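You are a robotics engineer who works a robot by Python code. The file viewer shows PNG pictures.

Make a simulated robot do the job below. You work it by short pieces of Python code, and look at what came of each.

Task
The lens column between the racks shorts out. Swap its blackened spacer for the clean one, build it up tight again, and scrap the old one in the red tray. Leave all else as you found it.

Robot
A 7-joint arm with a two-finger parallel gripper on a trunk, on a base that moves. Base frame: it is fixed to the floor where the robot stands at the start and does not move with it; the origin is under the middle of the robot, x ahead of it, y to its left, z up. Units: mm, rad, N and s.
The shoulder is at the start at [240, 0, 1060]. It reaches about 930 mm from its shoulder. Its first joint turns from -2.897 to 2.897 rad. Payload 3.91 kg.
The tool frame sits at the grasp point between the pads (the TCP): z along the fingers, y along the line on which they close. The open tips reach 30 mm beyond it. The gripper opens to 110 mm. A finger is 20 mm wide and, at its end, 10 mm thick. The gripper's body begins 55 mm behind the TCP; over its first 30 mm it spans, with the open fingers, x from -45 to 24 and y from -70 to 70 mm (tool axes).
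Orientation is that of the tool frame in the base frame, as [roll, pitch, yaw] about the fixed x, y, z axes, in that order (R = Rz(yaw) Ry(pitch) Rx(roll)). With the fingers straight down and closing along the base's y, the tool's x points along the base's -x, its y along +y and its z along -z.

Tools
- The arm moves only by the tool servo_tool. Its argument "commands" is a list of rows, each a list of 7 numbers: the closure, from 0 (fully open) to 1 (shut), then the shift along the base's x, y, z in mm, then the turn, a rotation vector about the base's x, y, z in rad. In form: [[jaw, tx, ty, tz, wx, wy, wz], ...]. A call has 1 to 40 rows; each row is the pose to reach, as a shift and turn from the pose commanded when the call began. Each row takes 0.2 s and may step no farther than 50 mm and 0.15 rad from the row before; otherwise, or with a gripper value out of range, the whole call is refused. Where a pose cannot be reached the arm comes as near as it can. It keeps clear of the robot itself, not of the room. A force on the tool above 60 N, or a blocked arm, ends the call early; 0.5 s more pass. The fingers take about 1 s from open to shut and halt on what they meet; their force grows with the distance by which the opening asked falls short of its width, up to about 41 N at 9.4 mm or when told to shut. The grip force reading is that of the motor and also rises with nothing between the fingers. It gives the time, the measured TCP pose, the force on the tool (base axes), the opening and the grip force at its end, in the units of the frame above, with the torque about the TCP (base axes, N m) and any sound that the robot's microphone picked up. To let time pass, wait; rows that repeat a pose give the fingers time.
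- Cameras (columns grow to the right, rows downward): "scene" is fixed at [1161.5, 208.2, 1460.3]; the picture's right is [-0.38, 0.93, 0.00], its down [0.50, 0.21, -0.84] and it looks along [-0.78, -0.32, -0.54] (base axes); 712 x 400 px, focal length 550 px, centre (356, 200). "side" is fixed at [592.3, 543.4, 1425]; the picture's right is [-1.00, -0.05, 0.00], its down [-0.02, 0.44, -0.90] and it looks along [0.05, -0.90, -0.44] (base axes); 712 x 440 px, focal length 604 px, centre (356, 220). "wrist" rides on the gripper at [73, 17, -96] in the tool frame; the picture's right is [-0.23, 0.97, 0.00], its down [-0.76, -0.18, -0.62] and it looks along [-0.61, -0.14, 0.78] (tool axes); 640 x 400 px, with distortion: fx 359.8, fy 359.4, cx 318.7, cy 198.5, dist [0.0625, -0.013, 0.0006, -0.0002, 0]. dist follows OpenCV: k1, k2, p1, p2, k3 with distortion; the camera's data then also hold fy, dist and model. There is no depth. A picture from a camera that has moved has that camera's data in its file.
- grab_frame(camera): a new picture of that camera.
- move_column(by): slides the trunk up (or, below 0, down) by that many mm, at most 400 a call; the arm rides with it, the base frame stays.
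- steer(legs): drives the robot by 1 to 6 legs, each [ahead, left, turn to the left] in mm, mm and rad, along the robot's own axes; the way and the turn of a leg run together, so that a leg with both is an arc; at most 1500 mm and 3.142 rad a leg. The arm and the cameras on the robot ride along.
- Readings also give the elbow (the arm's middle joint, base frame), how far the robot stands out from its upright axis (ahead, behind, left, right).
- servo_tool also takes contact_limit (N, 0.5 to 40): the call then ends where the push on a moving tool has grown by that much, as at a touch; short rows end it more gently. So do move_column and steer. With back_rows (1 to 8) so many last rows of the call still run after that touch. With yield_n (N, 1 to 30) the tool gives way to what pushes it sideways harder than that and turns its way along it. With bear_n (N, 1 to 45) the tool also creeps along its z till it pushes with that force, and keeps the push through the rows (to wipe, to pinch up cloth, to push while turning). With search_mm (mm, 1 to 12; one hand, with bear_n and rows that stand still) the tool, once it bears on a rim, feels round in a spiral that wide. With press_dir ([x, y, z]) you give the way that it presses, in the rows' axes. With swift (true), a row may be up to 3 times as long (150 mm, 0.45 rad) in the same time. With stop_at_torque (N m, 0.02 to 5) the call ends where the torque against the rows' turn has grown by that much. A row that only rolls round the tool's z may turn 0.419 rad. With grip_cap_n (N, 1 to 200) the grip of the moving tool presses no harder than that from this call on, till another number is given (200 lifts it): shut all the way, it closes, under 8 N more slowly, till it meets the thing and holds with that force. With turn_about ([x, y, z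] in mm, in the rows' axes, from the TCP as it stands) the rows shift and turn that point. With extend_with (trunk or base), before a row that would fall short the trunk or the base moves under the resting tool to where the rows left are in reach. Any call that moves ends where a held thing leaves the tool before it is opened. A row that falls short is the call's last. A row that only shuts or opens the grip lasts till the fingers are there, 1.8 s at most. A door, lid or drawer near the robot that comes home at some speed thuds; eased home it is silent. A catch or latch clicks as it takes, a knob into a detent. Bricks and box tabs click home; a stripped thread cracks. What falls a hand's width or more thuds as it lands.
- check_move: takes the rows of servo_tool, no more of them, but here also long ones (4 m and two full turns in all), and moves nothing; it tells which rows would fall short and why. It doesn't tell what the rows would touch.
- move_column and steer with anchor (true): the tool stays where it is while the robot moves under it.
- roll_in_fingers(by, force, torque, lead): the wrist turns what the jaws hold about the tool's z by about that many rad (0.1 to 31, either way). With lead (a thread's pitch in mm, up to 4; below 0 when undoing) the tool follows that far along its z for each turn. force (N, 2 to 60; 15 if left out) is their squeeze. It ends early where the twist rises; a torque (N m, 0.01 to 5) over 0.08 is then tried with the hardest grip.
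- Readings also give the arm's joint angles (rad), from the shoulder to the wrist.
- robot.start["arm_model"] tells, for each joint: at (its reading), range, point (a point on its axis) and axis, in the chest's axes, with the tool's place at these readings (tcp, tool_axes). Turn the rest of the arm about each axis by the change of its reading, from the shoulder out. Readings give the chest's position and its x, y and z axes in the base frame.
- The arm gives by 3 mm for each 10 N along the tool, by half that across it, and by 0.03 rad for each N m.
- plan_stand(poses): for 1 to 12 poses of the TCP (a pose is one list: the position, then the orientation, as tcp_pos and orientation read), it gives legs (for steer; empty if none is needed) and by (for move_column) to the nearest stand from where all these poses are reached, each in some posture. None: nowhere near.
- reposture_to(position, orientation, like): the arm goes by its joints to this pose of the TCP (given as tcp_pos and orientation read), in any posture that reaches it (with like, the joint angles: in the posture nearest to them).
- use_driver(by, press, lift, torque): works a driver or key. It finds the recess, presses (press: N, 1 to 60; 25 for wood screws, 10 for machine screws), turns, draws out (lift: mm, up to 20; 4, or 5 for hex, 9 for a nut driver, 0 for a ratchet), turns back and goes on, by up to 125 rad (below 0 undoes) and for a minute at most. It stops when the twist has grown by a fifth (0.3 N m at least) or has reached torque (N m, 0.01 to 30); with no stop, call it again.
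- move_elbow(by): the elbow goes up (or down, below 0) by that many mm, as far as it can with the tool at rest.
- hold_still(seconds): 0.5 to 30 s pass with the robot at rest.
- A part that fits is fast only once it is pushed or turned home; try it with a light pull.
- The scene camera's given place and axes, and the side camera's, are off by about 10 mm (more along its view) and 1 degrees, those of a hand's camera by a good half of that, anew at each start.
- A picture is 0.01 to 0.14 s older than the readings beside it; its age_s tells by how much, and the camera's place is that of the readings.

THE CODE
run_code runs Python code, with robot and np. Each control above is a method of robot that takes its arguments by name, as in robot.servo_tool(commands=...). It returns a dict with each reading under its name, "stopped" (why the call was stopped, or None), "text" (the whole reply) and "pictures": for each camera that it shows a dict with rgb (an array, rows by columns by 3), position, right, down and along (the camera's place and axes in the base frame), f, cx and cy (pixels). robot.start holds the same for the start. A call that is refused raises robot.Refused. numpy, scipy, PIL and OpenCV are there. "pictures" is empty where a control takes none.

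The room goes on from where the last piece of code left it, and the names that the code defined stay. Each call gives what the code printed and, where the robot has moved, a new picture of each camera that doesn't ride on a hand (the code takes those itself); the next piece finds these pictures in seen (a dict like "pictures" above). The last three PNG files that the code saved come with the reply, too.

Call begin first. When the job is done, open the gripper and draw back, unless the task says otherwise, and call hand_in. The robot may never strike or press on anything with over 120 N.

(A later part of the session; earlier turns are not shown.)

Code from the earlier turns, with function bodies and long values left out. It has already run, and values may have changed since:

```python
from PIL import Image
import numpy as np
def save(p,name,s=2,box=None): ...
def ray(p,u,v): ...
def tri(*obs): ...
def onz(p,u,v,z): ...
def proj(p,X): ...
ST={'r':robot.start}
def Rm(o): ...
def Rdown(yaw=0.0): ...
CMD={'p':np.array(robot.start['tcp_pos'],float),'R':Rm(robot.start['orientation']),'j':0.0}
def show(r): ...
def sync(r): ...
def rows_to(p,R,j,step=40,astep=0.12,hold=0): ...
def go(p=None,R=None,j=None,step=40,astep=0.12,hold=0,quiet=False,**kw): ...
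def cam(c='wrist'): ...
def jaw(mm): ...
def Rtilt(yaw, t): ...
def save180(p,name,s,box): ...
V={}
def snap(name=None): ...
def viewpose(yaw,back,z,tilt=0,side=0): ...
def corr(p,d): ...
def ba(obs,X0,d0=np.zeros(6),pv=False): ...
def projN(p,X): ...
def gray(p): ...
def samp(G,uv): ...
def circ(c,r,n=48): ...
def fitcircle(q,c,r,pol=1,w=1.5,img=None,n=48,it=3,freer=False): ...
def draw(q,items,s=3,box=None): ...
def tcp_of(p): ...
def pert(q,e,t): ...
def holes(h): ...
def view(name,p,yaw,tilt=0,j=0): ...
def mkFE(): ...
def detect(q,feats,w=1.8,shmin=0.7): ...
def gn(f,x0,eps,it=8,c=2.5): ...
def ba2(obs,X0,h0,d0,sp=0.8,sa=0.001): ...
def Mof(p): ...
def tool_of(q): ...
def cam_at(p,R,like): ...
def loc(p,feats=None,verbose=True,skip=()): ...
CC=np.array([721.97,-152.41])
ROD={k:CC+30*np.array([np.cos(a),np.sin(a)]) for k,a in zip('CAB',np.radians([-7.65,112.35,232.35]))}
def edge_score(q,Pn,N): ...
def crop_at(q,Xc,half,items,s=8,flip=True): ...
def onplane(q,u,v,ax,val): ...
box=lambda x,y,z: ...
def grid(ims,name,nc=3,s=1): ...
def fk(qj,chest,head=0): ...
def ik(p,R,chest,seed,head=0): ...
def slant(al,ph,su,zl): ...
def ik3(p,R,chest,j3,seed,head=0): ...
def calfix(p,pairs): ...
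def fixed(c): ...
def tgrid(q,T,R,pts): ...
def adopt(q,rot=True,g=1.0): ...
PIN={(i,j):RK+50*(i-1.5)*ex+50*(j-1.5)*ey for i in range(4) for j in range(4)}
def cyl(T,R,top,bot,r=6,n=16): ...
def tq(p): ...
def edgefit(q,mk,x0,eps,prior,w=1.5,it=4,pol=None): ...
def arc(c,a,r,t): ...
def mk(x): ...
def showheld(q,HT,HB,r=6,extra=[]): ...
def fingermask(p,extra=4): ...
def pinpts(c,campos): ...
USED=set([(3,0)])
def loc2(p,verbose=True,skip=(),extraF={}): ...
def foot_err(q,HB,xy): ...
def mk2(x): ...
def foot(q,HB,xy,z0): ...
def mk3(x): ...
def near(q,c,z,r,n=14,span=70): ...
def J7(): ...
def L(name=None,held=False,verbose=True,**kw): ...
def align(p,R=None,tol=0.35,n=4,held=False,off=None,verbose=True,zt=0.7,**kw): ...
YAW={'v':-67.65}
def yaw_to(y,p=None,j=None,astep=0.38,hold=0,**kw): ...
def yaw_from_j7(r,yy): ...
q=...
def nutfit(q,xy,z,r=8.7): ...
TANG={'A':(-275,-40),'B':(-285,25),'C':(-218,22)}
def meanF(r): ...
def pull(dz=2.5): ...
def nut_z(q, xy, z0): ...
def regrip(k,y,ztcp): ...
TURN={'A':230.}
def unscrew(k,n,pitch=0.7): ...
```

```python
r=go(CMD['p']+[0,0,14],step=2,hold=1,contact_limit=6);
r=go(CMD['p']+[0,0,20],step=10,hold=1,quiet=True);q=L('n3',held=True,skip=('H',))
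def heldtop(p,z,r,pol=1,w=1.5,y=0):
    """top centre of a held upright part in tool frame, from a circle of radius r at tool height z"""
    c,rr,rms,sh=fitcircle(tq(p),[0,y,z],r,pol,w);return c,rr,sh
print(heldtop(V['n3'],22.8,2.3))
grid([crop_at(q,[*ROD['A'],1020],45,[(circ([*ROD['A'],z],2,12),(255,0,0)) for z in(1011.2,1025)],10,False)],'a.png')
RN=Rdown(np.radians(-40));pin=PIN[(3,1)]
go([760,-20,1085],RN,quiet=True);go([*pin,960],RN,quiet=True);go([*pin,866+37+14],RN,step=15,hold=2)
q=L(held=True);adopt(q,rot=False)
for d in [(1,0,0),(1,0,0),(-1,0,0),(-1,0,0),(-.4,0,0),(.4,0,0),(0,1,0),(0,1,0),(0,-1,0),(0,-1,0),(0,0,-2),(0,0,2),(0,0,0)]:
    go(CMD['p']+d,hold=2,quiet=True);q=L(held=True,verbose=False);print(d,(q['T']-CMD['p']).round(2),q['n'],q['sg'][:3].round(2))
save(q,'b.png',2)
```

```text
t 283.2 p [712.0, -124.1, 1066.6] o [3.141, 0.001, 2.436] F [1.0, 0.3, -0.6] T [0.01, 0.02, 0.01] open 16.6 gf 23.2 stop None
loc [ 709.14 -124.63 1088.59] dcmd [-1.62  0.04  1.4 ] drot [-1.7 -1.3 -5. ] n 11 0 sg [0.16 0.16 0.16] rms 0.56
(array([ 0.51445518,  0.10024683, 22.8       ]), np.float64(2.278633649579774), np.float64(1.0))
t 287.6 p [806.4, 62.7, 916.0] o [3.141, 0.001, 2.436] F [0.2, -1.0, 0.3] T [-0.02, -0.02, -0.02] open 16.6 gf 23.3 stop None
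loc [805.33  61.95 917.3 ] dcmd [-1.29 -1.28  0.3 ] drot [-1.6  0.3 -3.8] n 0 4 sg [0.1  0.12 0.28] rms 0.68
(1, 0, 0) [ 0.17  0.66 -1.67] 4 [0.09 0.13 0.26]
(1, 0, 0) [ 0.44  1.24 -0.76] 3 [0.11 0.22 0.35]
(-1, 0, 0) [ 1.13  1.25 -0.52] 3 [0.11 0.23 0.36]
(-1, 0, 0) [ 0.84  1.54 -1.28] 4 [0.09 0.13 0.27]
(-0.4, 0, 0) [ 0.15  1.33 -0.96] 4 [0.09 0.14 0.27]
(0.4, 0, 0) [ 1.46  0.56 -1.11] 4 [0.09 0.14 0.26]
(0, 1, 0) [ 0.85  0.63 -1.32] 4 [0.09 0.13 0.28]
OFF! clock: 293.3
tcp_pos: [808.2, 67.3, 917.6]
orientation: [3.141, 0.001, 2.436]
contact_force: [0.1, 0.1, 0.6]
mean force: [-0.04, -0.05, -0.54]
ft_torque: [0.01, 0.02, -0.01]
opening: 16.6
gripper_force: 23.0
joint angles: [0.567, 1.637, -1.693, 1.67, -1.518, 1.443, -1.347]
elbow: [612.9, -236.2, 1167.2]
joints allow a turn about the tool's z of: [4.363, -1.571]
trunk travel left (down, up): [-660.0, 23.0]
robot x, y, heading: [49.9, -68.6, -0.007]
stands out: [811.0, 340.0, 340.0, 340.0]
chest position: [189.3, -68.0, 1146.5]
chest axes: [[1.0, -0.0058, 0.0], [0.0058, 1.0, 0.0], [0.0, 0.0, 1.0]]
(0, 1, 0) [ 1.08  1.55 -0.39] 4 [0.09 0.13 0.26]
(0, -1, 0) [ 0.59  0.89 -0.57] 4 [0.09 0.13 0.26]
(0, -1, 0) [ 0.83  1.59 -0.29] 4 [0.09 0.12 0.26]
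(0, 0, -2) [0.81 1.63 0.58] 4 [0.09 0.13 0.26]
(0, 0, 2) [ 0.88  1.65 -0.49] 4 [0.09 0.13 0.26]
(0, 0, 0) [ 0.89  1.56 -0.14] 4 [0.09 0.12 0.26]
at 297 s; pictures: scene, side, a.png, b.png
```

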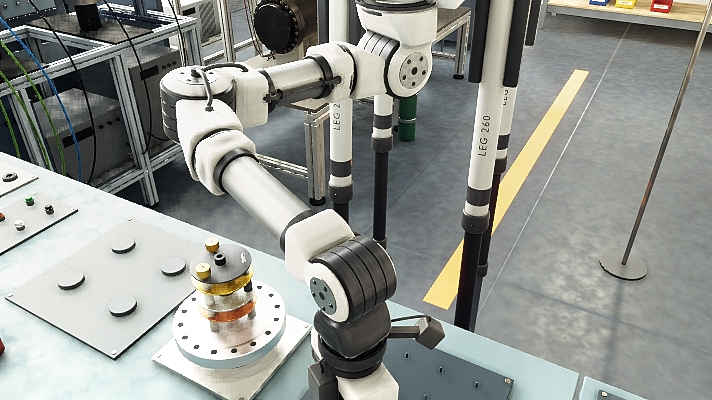

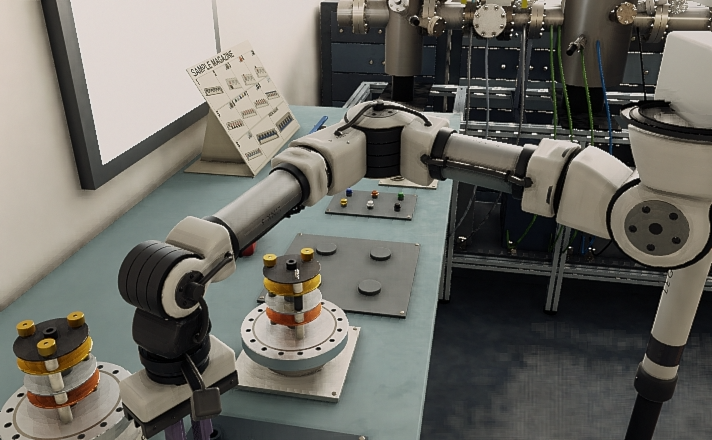

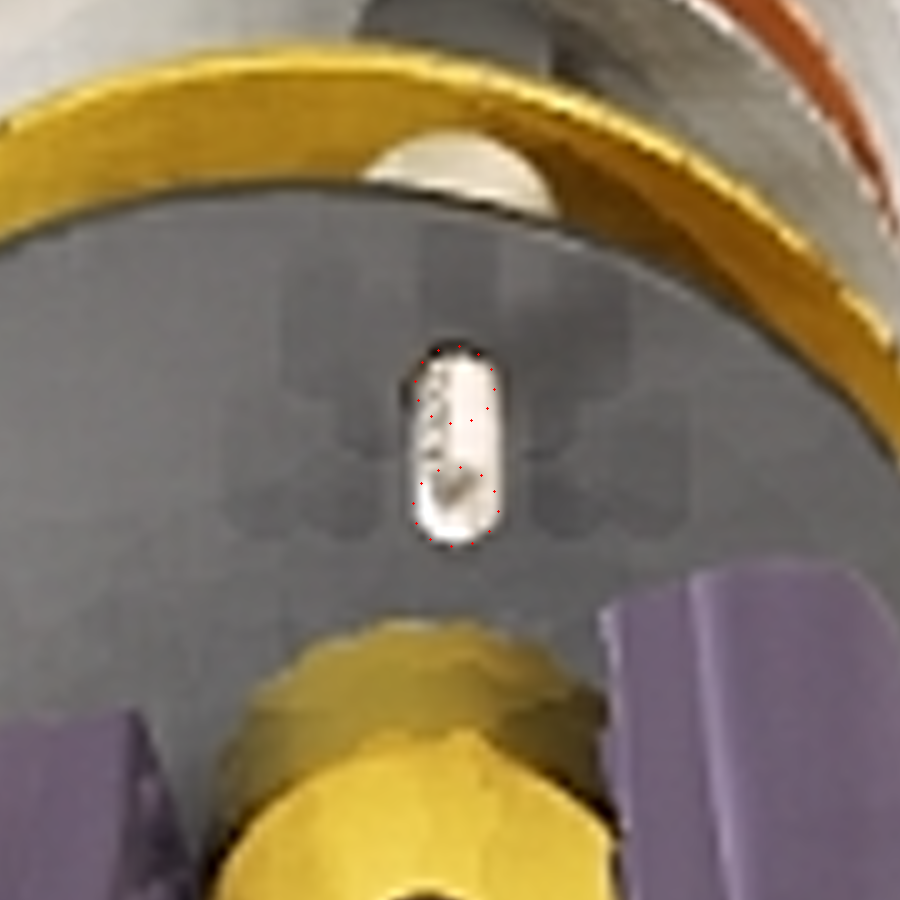

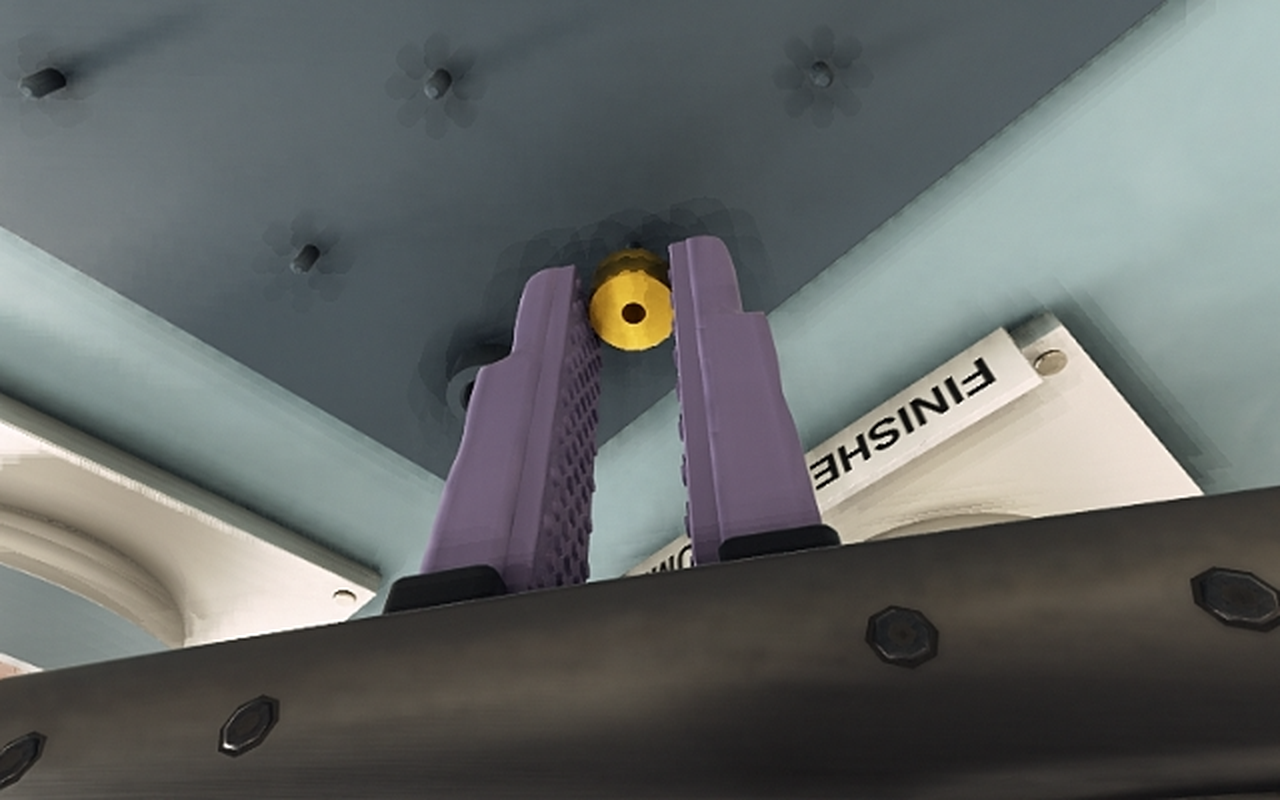

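```python
_go=go
def go(p=None,R=None,j=None,step=40,astep=0.12,hold=0,quiet=False,**kw):
    p=CMD['p'] if p is None else np.array(p,float);R=CMD['R'] if R is None else R;j=CMD['j'] if j is None else j
    rows=rows_to(p,R,j,step,astep,hold)
    r=robot.servo_tool(commands=rows,**kw);ST['r']=r;CMD['j']=j
    if r['stopped'] or any(k in kw for k in('bear_n','yield_n')):
        R0=CMD['R'];sync(r)
        if (R0*R.inv()).magnitude()<1e-6: CMD['R']=R0
        print('STOP:',str(r['stopped'])[:70],'F',r['contact_force'],r.get('mean force'),'open',r['opening'])
    else:
        CMD['p']=p.copy();CMD['R']=R
        if not quiet: show(r)
        if np.linalg.norm(np.array(r['tcp_pos'])-p)>6: print('OFF!',r['text'])
    extra=[l for l in r['text'].split('\n') if any(w in l for w in('sound','heard','click','thud','crack','reach'))]
    if extra: print('NOTE',extra)
    return r
def lower(xy,HB,z_entry,z_floor,lim=4,skip=(),tries=3,step=2.0,bias=(0,0)):
    """lower the held part's foot (tool point HB) over a pin/rod top at z_entry down to z_floor"""
    xy=np.array(xy,float)+bias
    for t in range(tries):
        q=align([*xy,z_entry+2.5],held=True,off=HB,tol=0.45,n=4,zt=1.2,skip=skip)
        for k in range(40):
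            f=q['T']+q['R'].apply(HB)-[*xy,0];inside=f[2]<z_entry-4
            dz=min(step if not inside else 6,f[2]-z_floor+0.8);d=-f*[1,1,0]*0.5*(np.linalg.norm(f[:2])>0.35);d[2]=-max(dz,1.0)
            r=go(CMD['p']+d,step=1 if (not inside or f[2]-dz<z_floor+3) else 2,hold=2,contact_limit=lim,quiet=True);q=L(held=True,verbose=False,skip=skip);f=q['T']+q['R'].apply(HB)-[*xy,0]
            print('  foot',f.round(2),meanF(r))
            if r['stopped']: adopt(q,rot=False);break
            if f[2]<z_floor+0.2: break
        if f[2]<z_floor+1.5: return True,q
        if f[2]<z_entry-5: return False,q
        go(CMD['p']+[0,0,z_entry+2.5-f[2]],hold=2,quiet=True)
    return False,q
HBn=np.array([0.3,0.1,37.1])
ok,q=lower(pin,HBn,872,866);print(ok)
if ok:
    go(j=jaw(27),hold=3,quiet=True);USED.add((3,1));go(CMD['p']+[0,0,25],step=8,hold=2,quiet=True);q=L('n4');save(q,'a.png',2)
```

```text
aligned err [ 0.1  -0.33  0.03] tilt [-0.7 -0.9 -4. ] iters 1 n 4 sg [0.09 0.14 0.25]
  foot [ -0.07   0.02 873.3 ] [ 0.14 -0.2  -0.04]
  foot [ -0.06  -0.38 870.62] [ 0.11 -0.45 -0.63]
  foot [ -0.45  -0.23 868.19] [-0.19  0.33 -0.41]
  foot [ -0.42  -0.18 867.1 ] [0.1  0.27 0.05]
STOP: stopped in row 4: the force on the tool changed by as much as was aske F [0.3, 0.8, 0.3] [-0.15, -0.5, 3.7] open 16.6
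  foot [ -0.45  -0.52 865.76] [-0.15 -0.5   3.7 ]
True
loc [806.19  63.07 928.32] dcmd [-0.09  0.57  0.45] drot [-0.6 -0.8 -2.8] n 0 3 sg [0.12 0.23 0.4 ] rms 0.38
at 306 s; pictures: scene, side, a.png
```

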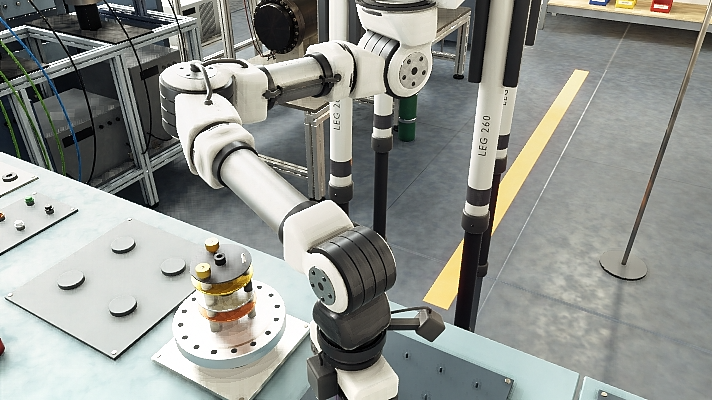

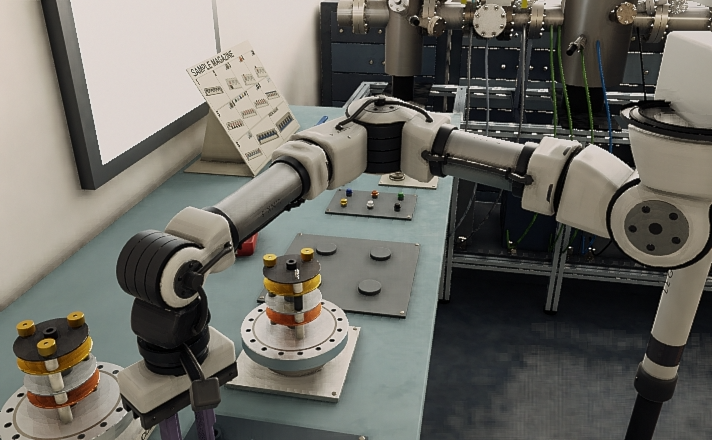

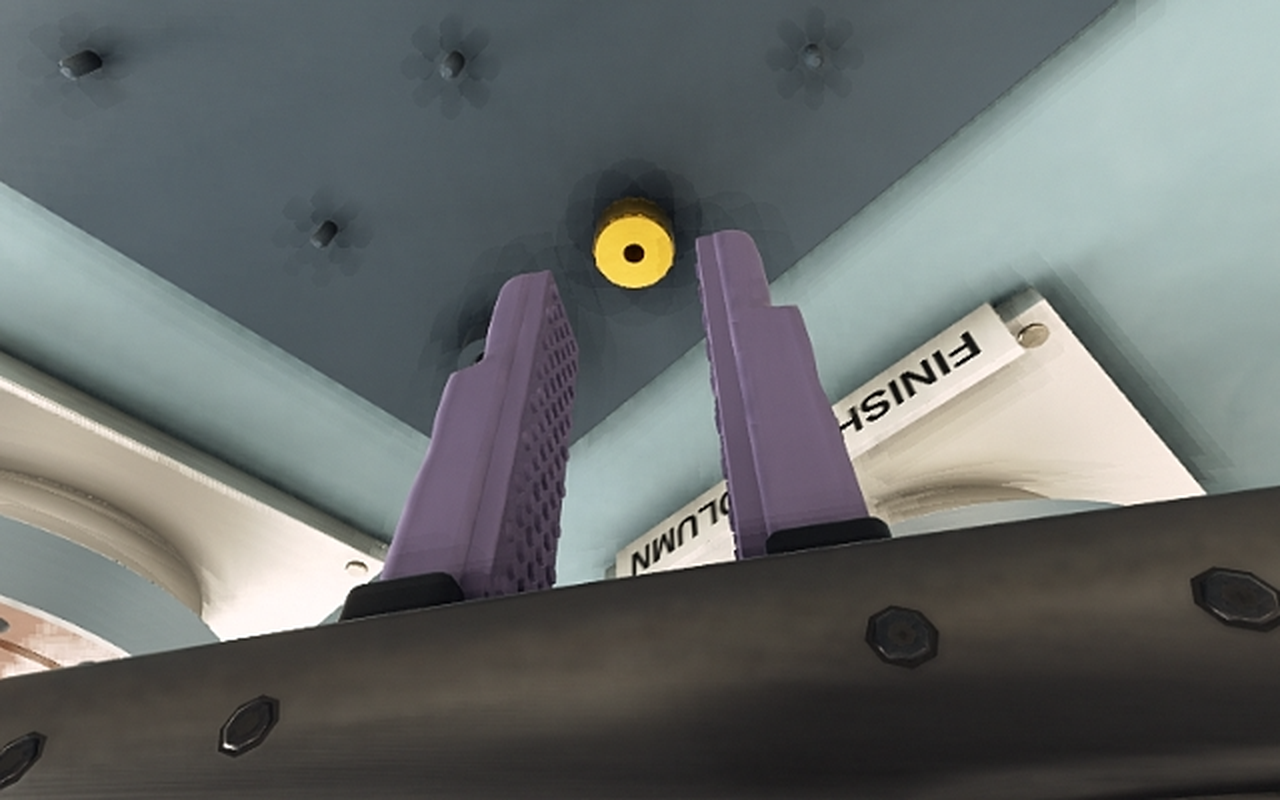

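```python
TANG['B']=(-288,15);TANG['C']=(-220,20)
INW={'A':-67.65,'B':-307.65,'C':-187.65}
def goyaw(p,y,j=None,**kw):
    """go to p with a vertical tool at unwrapped yaw y"""
    while abs(y-YAW['v'])>100:
        yaw_to(YAW['v']+np.sign(y-YAW['v'])*90,astep=0.35,j=j)
    r=go(p,Rdown(np.radians(y)),j,**kw);YAW['v']=y;return r
def approach_nut(k,y):
    goyaw([*ROD[k],1085],y,jaw(26),quiet=True);go([*ROD[k],1060],step=10,hold=3,quiet=True)
    q=L();adopt(q);go([*ROD[k],1059],Rdown(np.radians(y)),hold=3,quiet=True);q=align([*ROD[k],1059],tol=0.5,n=2)
    CMD['p']=np.array([*ROD[k],1059.])+0.5*(q['T']-[*ROD[k],1059])
    r=go([*ROD[k],1047.5],step=3,hold=2,contact_limit=5,quiet=True);q=L();return q
go([*CMD['p'][:2],1085],quiet=True)
q=approach_nut('B',-288+0);print(ST['r']['joint angles']);save(q,'a.png',2)
r=go(j=1,hold=5,grip_cap_n=30)
y0=YAW['v']
for tq_ in(0.05,0.1,0.2,0.35):
    r=yaw_to(YAW['v']+14,astep=0.02,hold=1,stop_at_torque=tq_);print(tq_,YAW['v'],r['stopped'],r['ft_torque'])
    if not r['stopped']: break
TURN['B']=YAW['v']-y0
```

```text
loc [ 704.19 -176.04 1060.21] dcmd [0.54 0.12 0.21] drot [-1.5  1.7 -3.5] n 12 0 sg [0.09 0.11 0.12] rms 0.53
aligned err [-0.29 -0.25 -0.03] tilt [-1.7  1.7 -3.6] iters 1 n 13 sg [0.09 0.1  0.11]
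loc [ 703.39 -176.27 1047.19] dcmd [-0.25 -0.1  -0.31] drot [-2.2  1.6 -3.7] n 11 0 sg [0.09 0.1  0.11] rms 0.62
[1.302, 1.913, -1.492, 2.023, -1.227, 1.494, 2.604]
t 319.0 p [704.6, -177.3, 1047.5] o [-3.139, 0.005, -1.889] F [-0.1, 0.5, 1.0] T [0.01, -0.07, -0.02] open 16.7 gf 24.9 stop None
0.05 -274 None [-0.04, -0.02, -0.01]
at 324 s; pictures: scene, side, a.png
```

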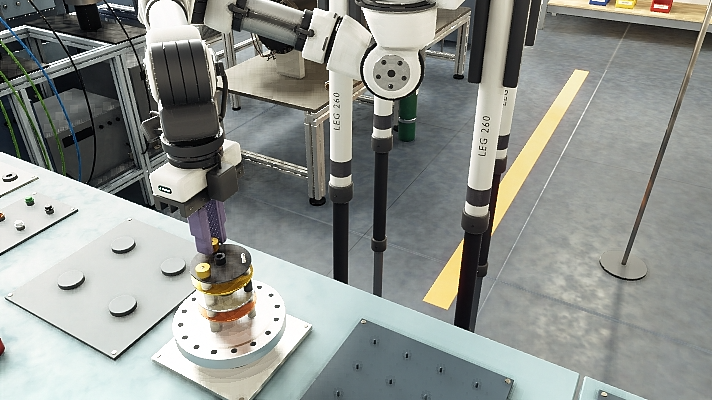

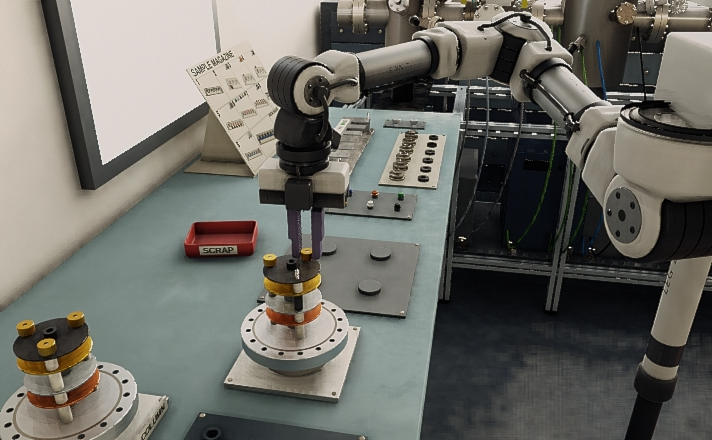

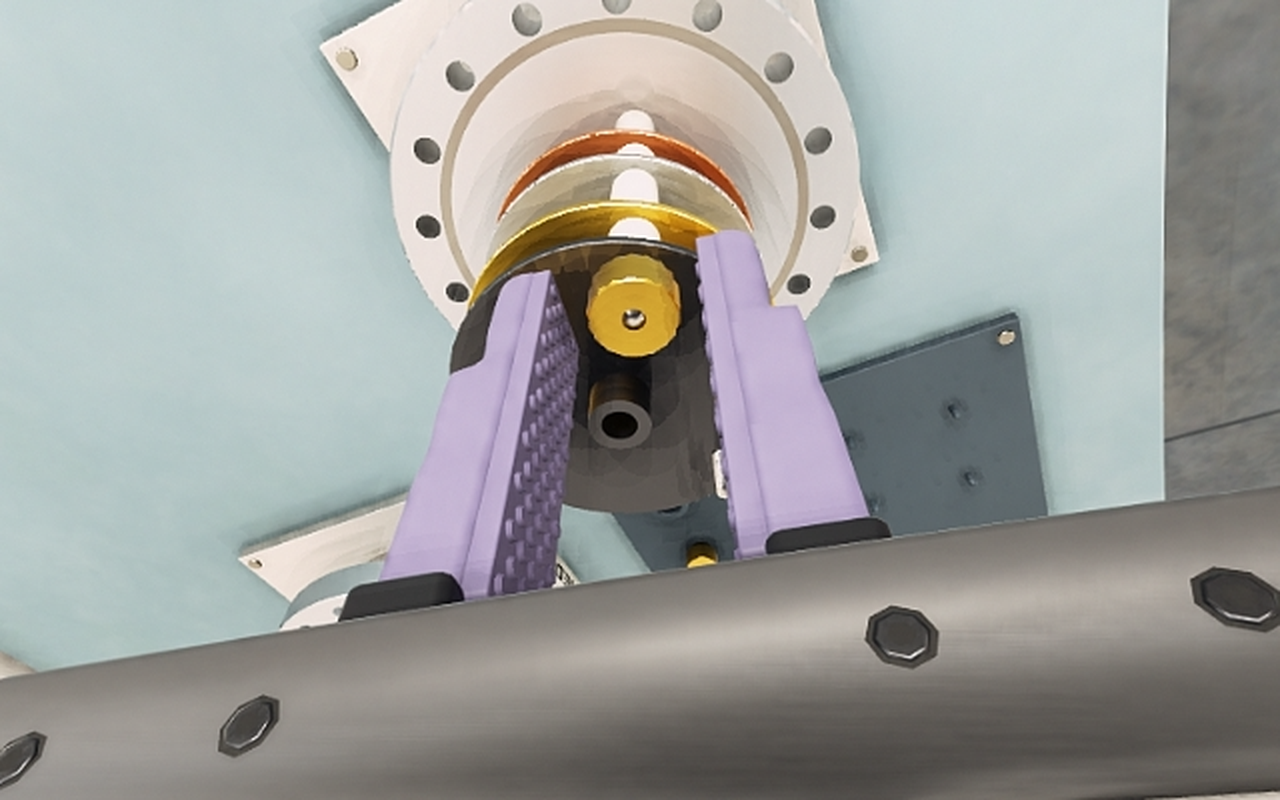

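```python
def first_stroke(k):
    y1=TANG[k][1];dy=y1-YAW['v'];r=yaw_to(y1,p=CMD['p']+[0,0,dy/360*0.7],astep=0.25,hold=2);TURN[k]+=dy;print(r['stopped'],meanF(r),r['ft_torque'],r['joint angles'])
    return r
r=first_stroke('B')
if not r['stopped']: res=unscrew('B',6);print(res)
save(snap('nB'),'a.png',2)
```

```text
None [ 1.33 -2.77  0.26] [0.0, 0.0, -0.02] [1.272, 1.688, -1.354, 2.03, -1.372, 1.705, -2.627]
B turns 1.68 F0 [ 0.42 -0.17  0.07] F1 [ 0.01  0.03 -0.08] T [-0.02, 0.02, 0.02] pull [ 2.54  0.65 -5.01] open 16.7 T [   0.02    0.08 1048.62] nut z 1026.42 1.00
B turns 2.52 F0 [ 0.35 -0.07  0.3 ] F1 [3.08 1.46 0.47] T [-0.05, -0.05, -0.01] pull [ 2.75  0.78 -4.4 ] open 16.6 T [  -0.14   -0.07 1049.51] nut z 1026.77 1.00
B turns 3.37 F0 [1.66 0.   0.19] F1 [2.95 0.27 0.61] T [0.11, -0.14, -0.05] pull [ 0.23  0.61 -7.43] open 16.8 T [   0.21    0.05 1049.44] nut z 1027.55 1.00
B turns 4.21 F0 [ 1.42 -1.5   0.22] F1 [2.42 1.24 0.1 ] T [0.05, -0.1, 0.04] pull [ 1.87  0.87 -0.93] open 16.7 T [  -0.4    -0.21 1053.35] nut z 1030.04 1.00
free
at 387 s; pictures: scene, side, a.png
```

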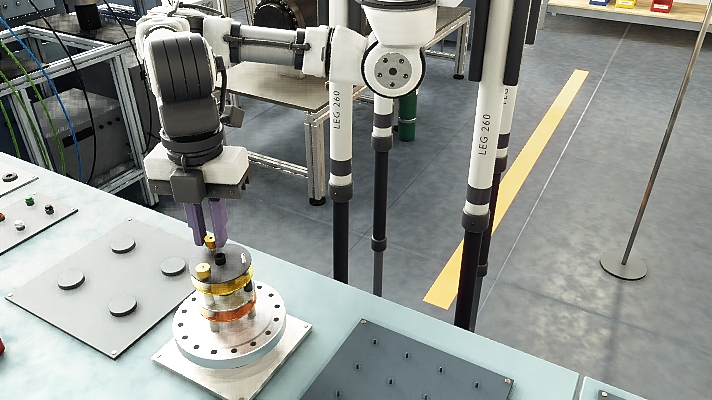

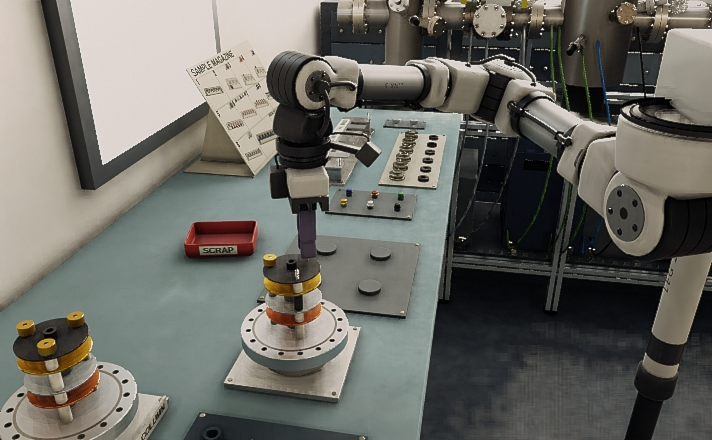

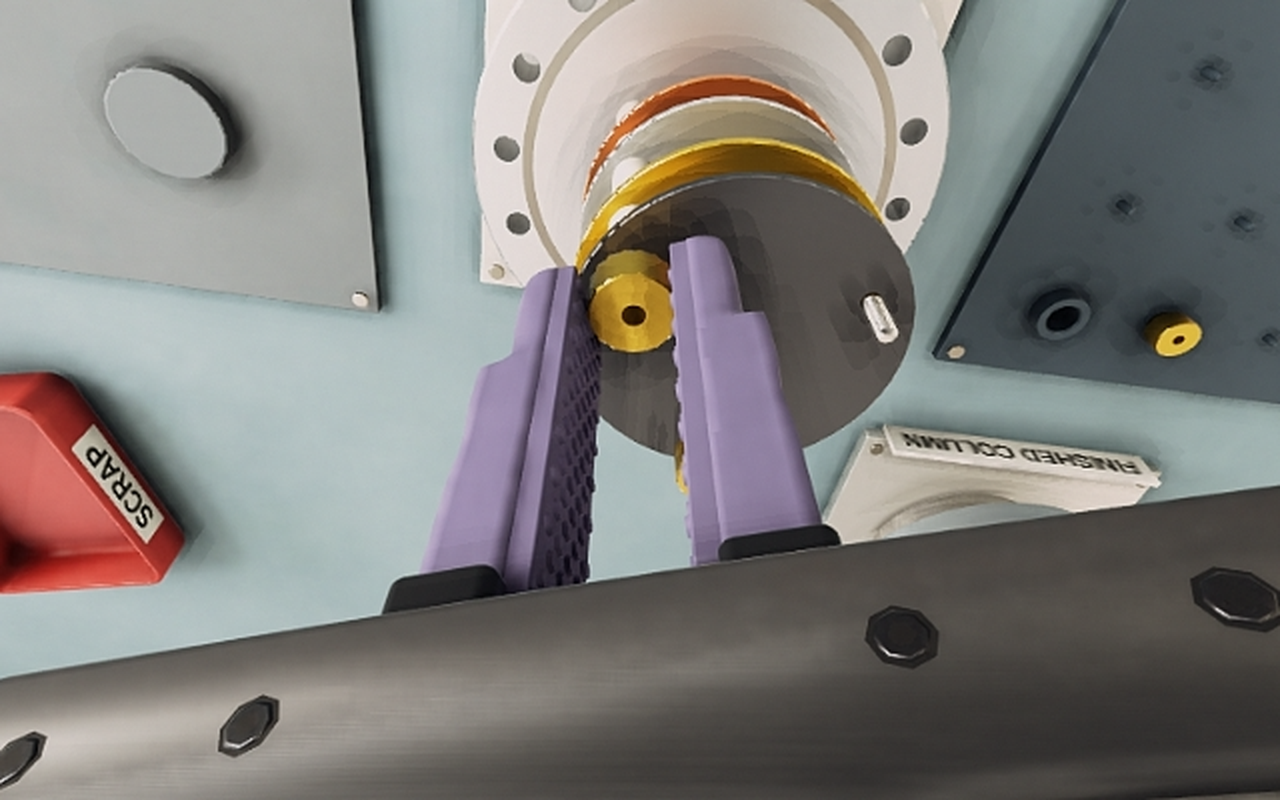

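```python
PARK={'nA':(3,1)}
def park_nut(k,ij,yaw=-110):
    r=go(CMD['p']+[0,0,14],step=2,hold=1,contact_limit=7,quiet=True)
    if r['stopped']: return False
    go([*CMD['p'][:2],1087],step=10,hold=1,quiet=True);p=snap();c,rr,sh=heldtop(p,23.1,2.3);print('held',c.round(2),rr,sh)
    HB=np.array([np.clip(c[0],-1,1)*0.5,0.05,37.1]);pin=PIN[ij]
    goyaw([*pin,1087],yaw,quiet=True);go([*pin,950],quiet=True);go([*pin,866+37+12],step=12,hold=3,quiet=True)
    q=L(held=True);adopt(q,rot=False)
    ok,q=lower(pin,HB,872,866);print(ok)
    if ok:
        go(j=jaw(27),hold=3,quiet=True);USED.add(ij);PARK['n'+k]=ij;go(CMD['p']+[0,0,25],step=8,hold=2,quiet=True);q=L('pk'+k);save(q,'a.png',2)
    return ok
ok=park_nut('B',(3,2))
```

```text
held [-0.18 -0.05 23.1 ] 2.3045778503889536 1.0
loc [812.14 113.91 916.13] dcmd [-1.18  1.13  1.13] drot [-5.8 -0.4 -4. ] n 0 5 sg [0.26 0.14 0.31] rms 0.36
aligned err [0.59 0.9  0.37] tilt [-5.9  0.5 -3.4] iters 4 n 6 sg [0.18 0.1  0.27]
  foot [ -0.04  -0.41 872.75] [ 0.17  0.   -0.06]
  foot [  0.5   -0.33 870.07] [ 0.4  0.1 -0.4]
  foot [  0.58  -0.19 867.77] [ 0.01  0.18 -0.26]
  foot [ -0.47  -0.48 865.43] [0.21 0.29 0.19]
True
loc [812.58 113.61 928.17] dcmd [ 0.56 -0.35 -0.37] drot [-4.2 -1.  -2.9] n 0 5 sg [0.21 0.14 0.28] rms 0.38
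at 406 s; pictures: scene, side, a.png
```

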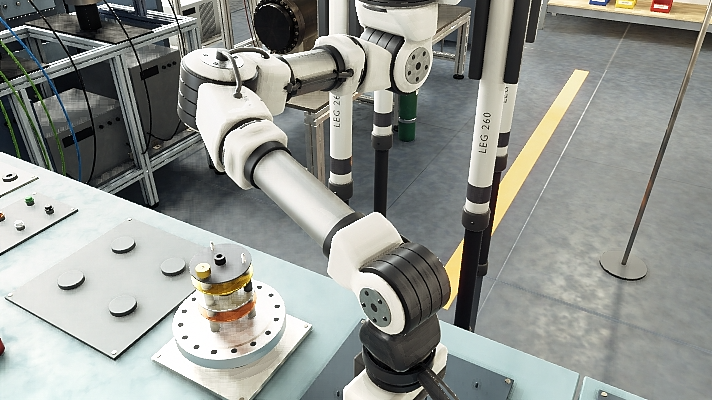

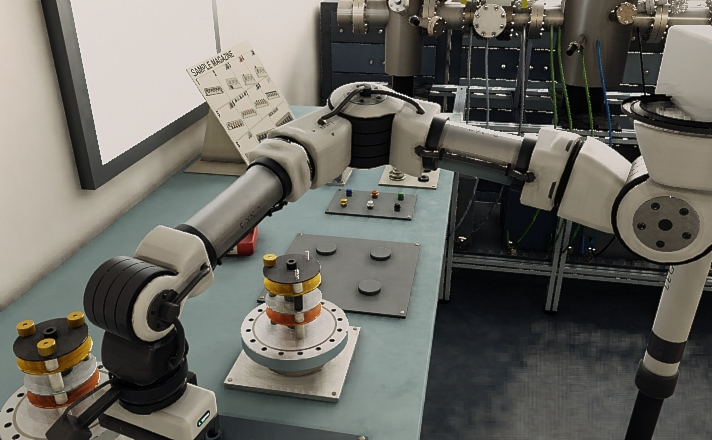

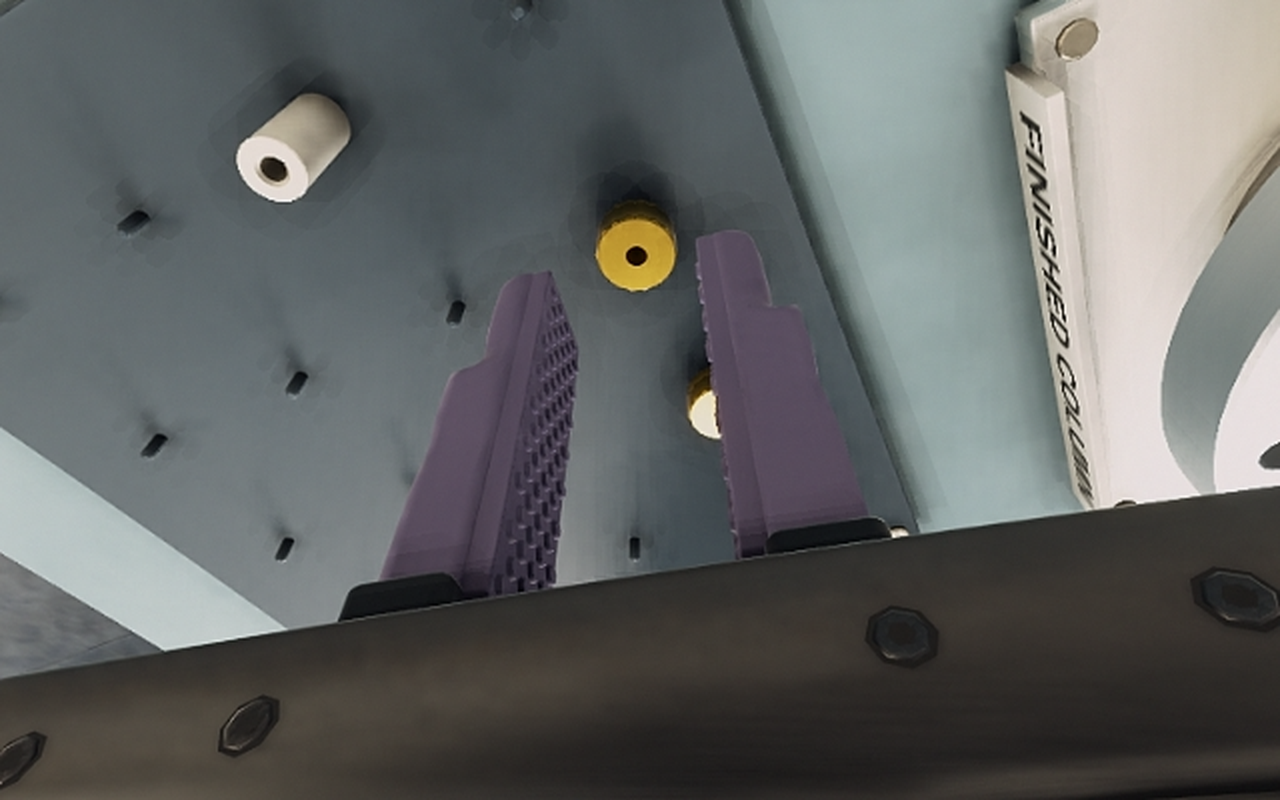

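```python
go([*CMD['p'][:2],1087],quiet=True)
q=approach_nut('C',TANG['C'][0]);print(ST['r']['joint angles'])
r=go(j=1,hold=5,grip_cap_n=30);TURN['C']=0
r=first_stroke('C')
if not r['stopped']: res=unscrew('C',7);print(res)
save(snap('nC'),'a.png',2)
```

```text
loc [ 751.3  -158.44 1058.43] dcmd [-0.4  -2.04 -1.57] drot [ 6.6 -0.8 -0.5] n 13 0 sg [0.12 0.1  0.12] rms 0.73
aligned err [0.23 0.69 0.4 ] tilt [-4.8  5.3 -0.5] iters 2 n 12 sg [0.13 0.11 0.14]
loc [ 751.32 -156.27 1047.56] dcmd [-0.38  0.13  0.06] drot [-5.1  4.8 -0.4] n 12 0 sg [0.12 0.1  0.12] rms 0.74
[1.145, 1.85, -1.515, 1.881, -1.29, 1.545, 1.433]
t 418.0 p [751.8, -155.2, 1047.8] o [3.135, 0.0, -0.698] F [0.7, 0.2, -0.5] T [0.0, 0.02, -0.03] open 16.8 gf 25.1 stop None
None [ 3.29 -2.81  0.05] [0.01, -0.12, 0.02] [1.119, 1.639, -1.358, 1.88, -1.44, 1.749, -2.717]
C turns 1.33 F0 [-0.23 -0.2  -0.24] F1 [ 0.59 -2.75  0.45] T [-0.01, -0.03, -0.04] pull [ 0.5  -2.32 -7.54] open 17.0 T [   0.55    0.17 1048.47] nut z 1026.17 1.00
C turns 2.00 F0 [0.02 0.13 0.07] F1 [3.17 0.64 0.51] T [-0.03, -0.11, -0.05] pull [ 2.82  0.37 -4.16] open 16.8 T [   0.17   -0.35 1049.71] nut z 1026.23 1.00
C turns 2.67 F0 [-0.04  0.05  0.08] F1 [ 3.69 -2.23  0.9 ] T [-0.18, -0.1, 0.0] pull [ 3.43 -2.17 -5.78] open 17.1 T [   0.01   -0.22 1049.23] nut z 1026.74 1.00
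C turns 3.33 F0 [0.15 0.07 0.14] F1 [-0.55 -0.94 -0.3 ] T [0.0, -0.06, 0.01] pull [-2.14  0.06 -8.55] open 17.0 T [   0.08   -0.04 1049.3 ] nut z 1027.29 1.00
C turns 4.00 F0 [1.46 0.44 0.09] F1 [-0.58 -0.15 -0.4 ] T [0.03, 0.02, 0.01] pull [-1.93  0.24 -8.07] open 17.0 T [  -0.02   -0.21 1050.  ] nut z 1027.81 1.00
C turns 4.67 F0 [ 0.09  0.02 -0.04] F1 [ 3.77 -0.28 -0.16] T [-0.01, -0.11, 0.01] pull [ 2.19  0.61 -0.27] open 16.9 T [  -0.2     0.05 1053.21] nut z 1029.58 1.00
free
at 506 s; pictures: scene, side, a.png
```

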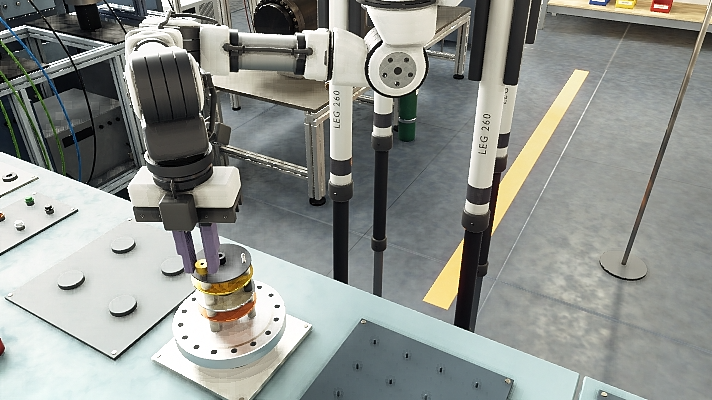

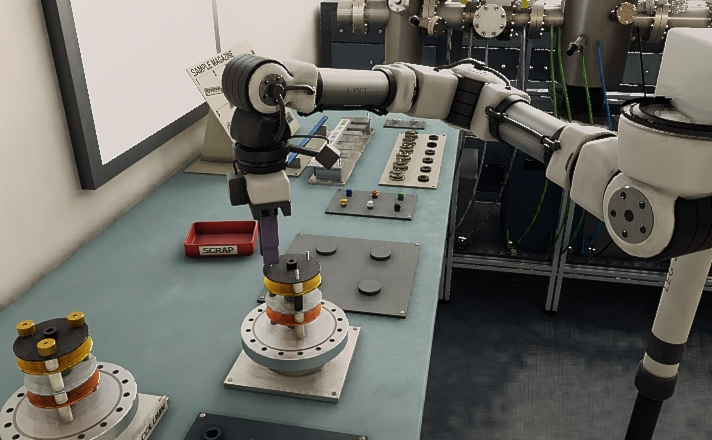

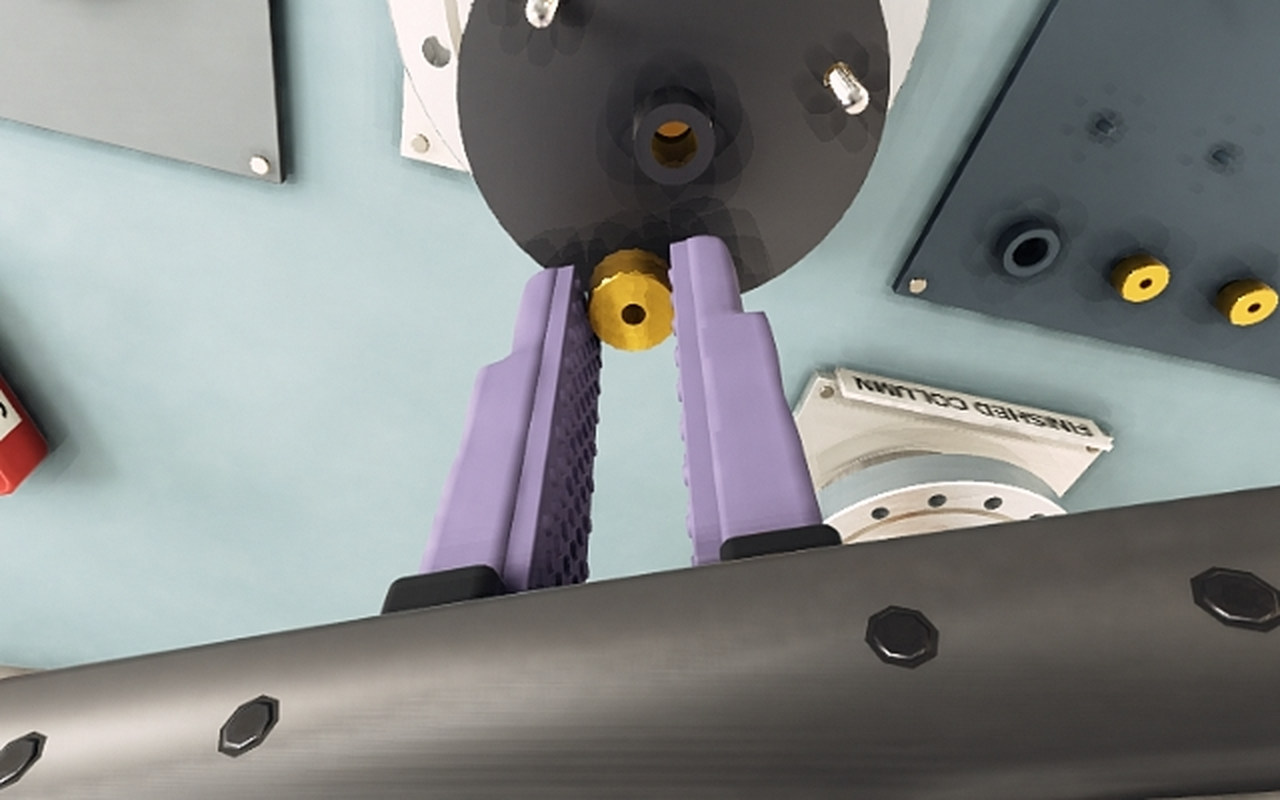

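```python
ok=park_nut('C',(3,3))
go([*CMD['p'][:2],1087],quiet=True)
```

```text
held [ 0.09 -0.03 23.1 ] 2.305873261314453 1.0
loc [819.84 162.01 914.95] dcmd [-0.18 -0.32 -0.05] drot [-5.  -8.1  4.2] n 1 4 sg [0.11 0.1  0.25] rms 0.37
aligned err [ 0.04 -0.4   0.44] tilt [-4.7 -7.9  4. ] iters 2 n 5 sg [0.1  0.1  0.24]
  foot [ -1.22   0.17 872.43] [-0.04  0.48 -0.63]
  foot [  0.02   0.48 871.  ] [ 0.61 -0.16  0.  ]
  foot [  0.05   0.14 869.18] [ 0.29 -0.09 -0.05]
  foot [  0.02   0.1  866.66] [ 0.33  0.04 -0.19]
  foot [  0.02   0.11 865.88] [-0.36 -0.1   0.1 ]
True
loc [819.25 162.73 927.25] dcmd [-0.34  0.73  0.05] drot [-4.3 -6.8 -3.5] n 0 3 sg [0.28 0.19 0.34] rms 0.31
at 526 s; pictures: scene, side, a.png
```

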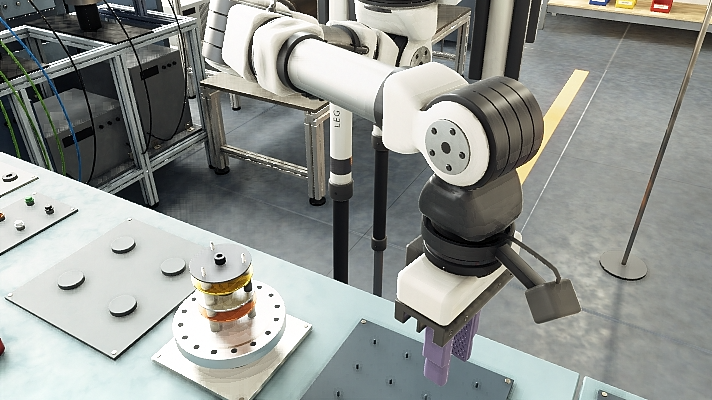

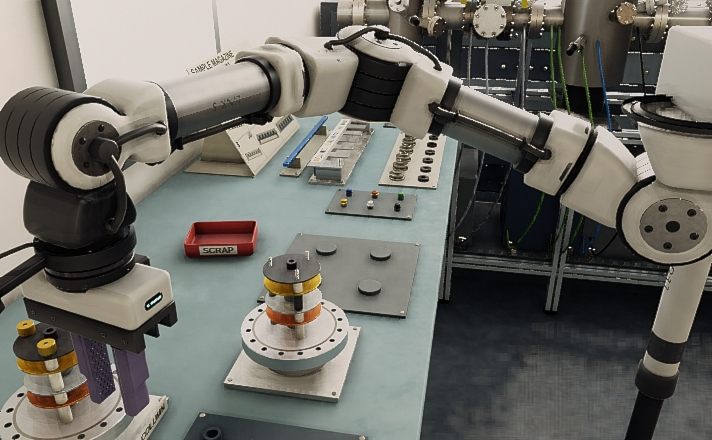

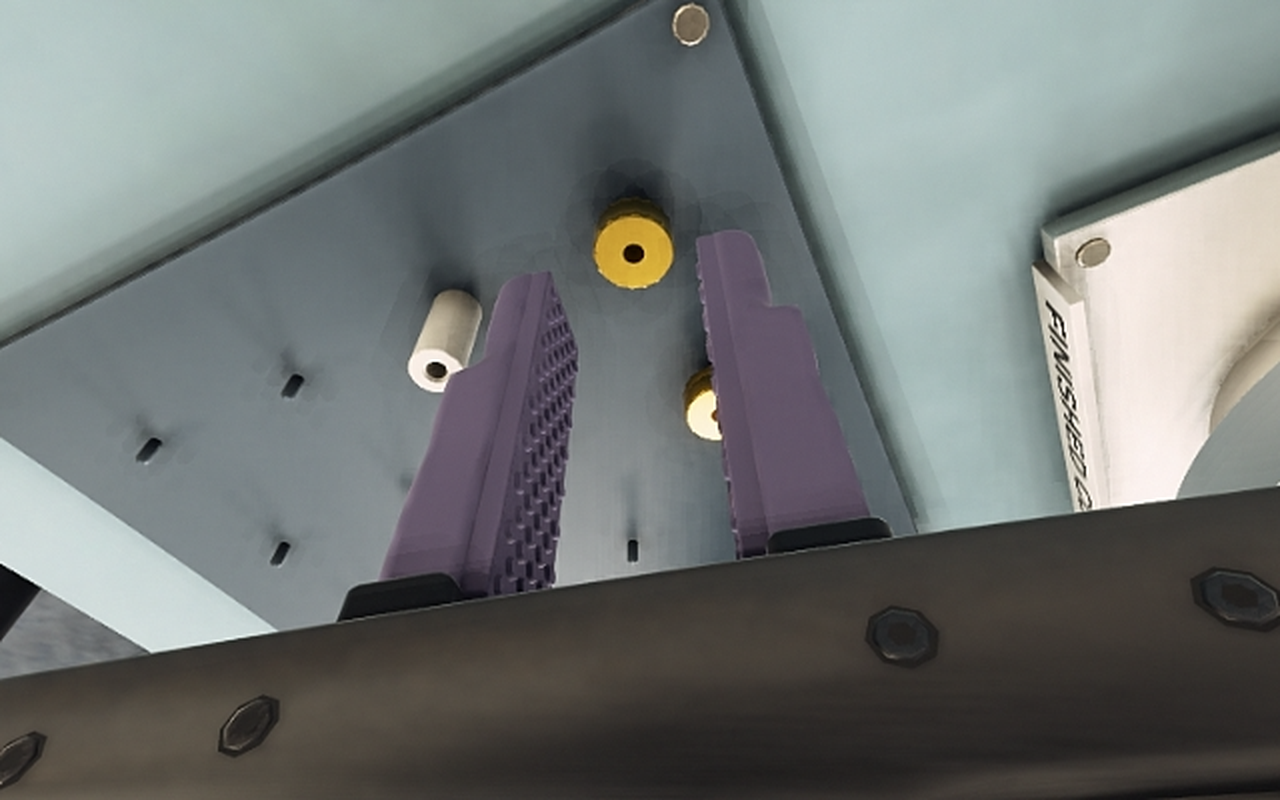

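```python
YD=-127.65;RDk=Rdown(np.radians(YD))
goyaw([*CC,1087],YD,jaw(23),quiet=True);go([*CC,1062],step=10,hold=3,quiet=True)
q=L('k0');adopt(q);go([*CC,1060],RDk,hold=3,quiet=True);q=align([*CC,1060],RDk,tol=0.4,n=3)
print(fitcircle(q,[*CC,1021.4],4.05,0,1.2),fitcircle(q,[*CC,1011.2],39,0,1.5))
rit=[(circ([*ROD[k],z],2,10),(255,0,0)) for k in 'ABC' for z in(1011.2,1024)]
Image.fromarray(draw(q,rit,4,(150,0,500,290))).save('a.png')
```

```text
loc [ 721.77 -151.23 1061.94] dcmd [-0.2   1.18 -0.06] drot [ 0.  -6.9  4.4] n 8 0 sg [0.12 0.1  0.17] rms 2.51
aligned err [0.41 0.56 1.02] tilt [-2.9  1.4 -4.1] iters 3 n 9 sg [0.11 0.1  0.17]
(array([ 721.29864778, -152.86002846, 1021.4       ]), np.float64(3.960354661482272), 0.07583748107479137, np.float64(1.0)) (array([ 721.50693028, -152.72057734, 1011.2       ]), np.float64(39.097809863314566), 0.15550979483012942, np.float64(0.7291666666666666))
at 533 s; pictures: scene, side, a.png
```

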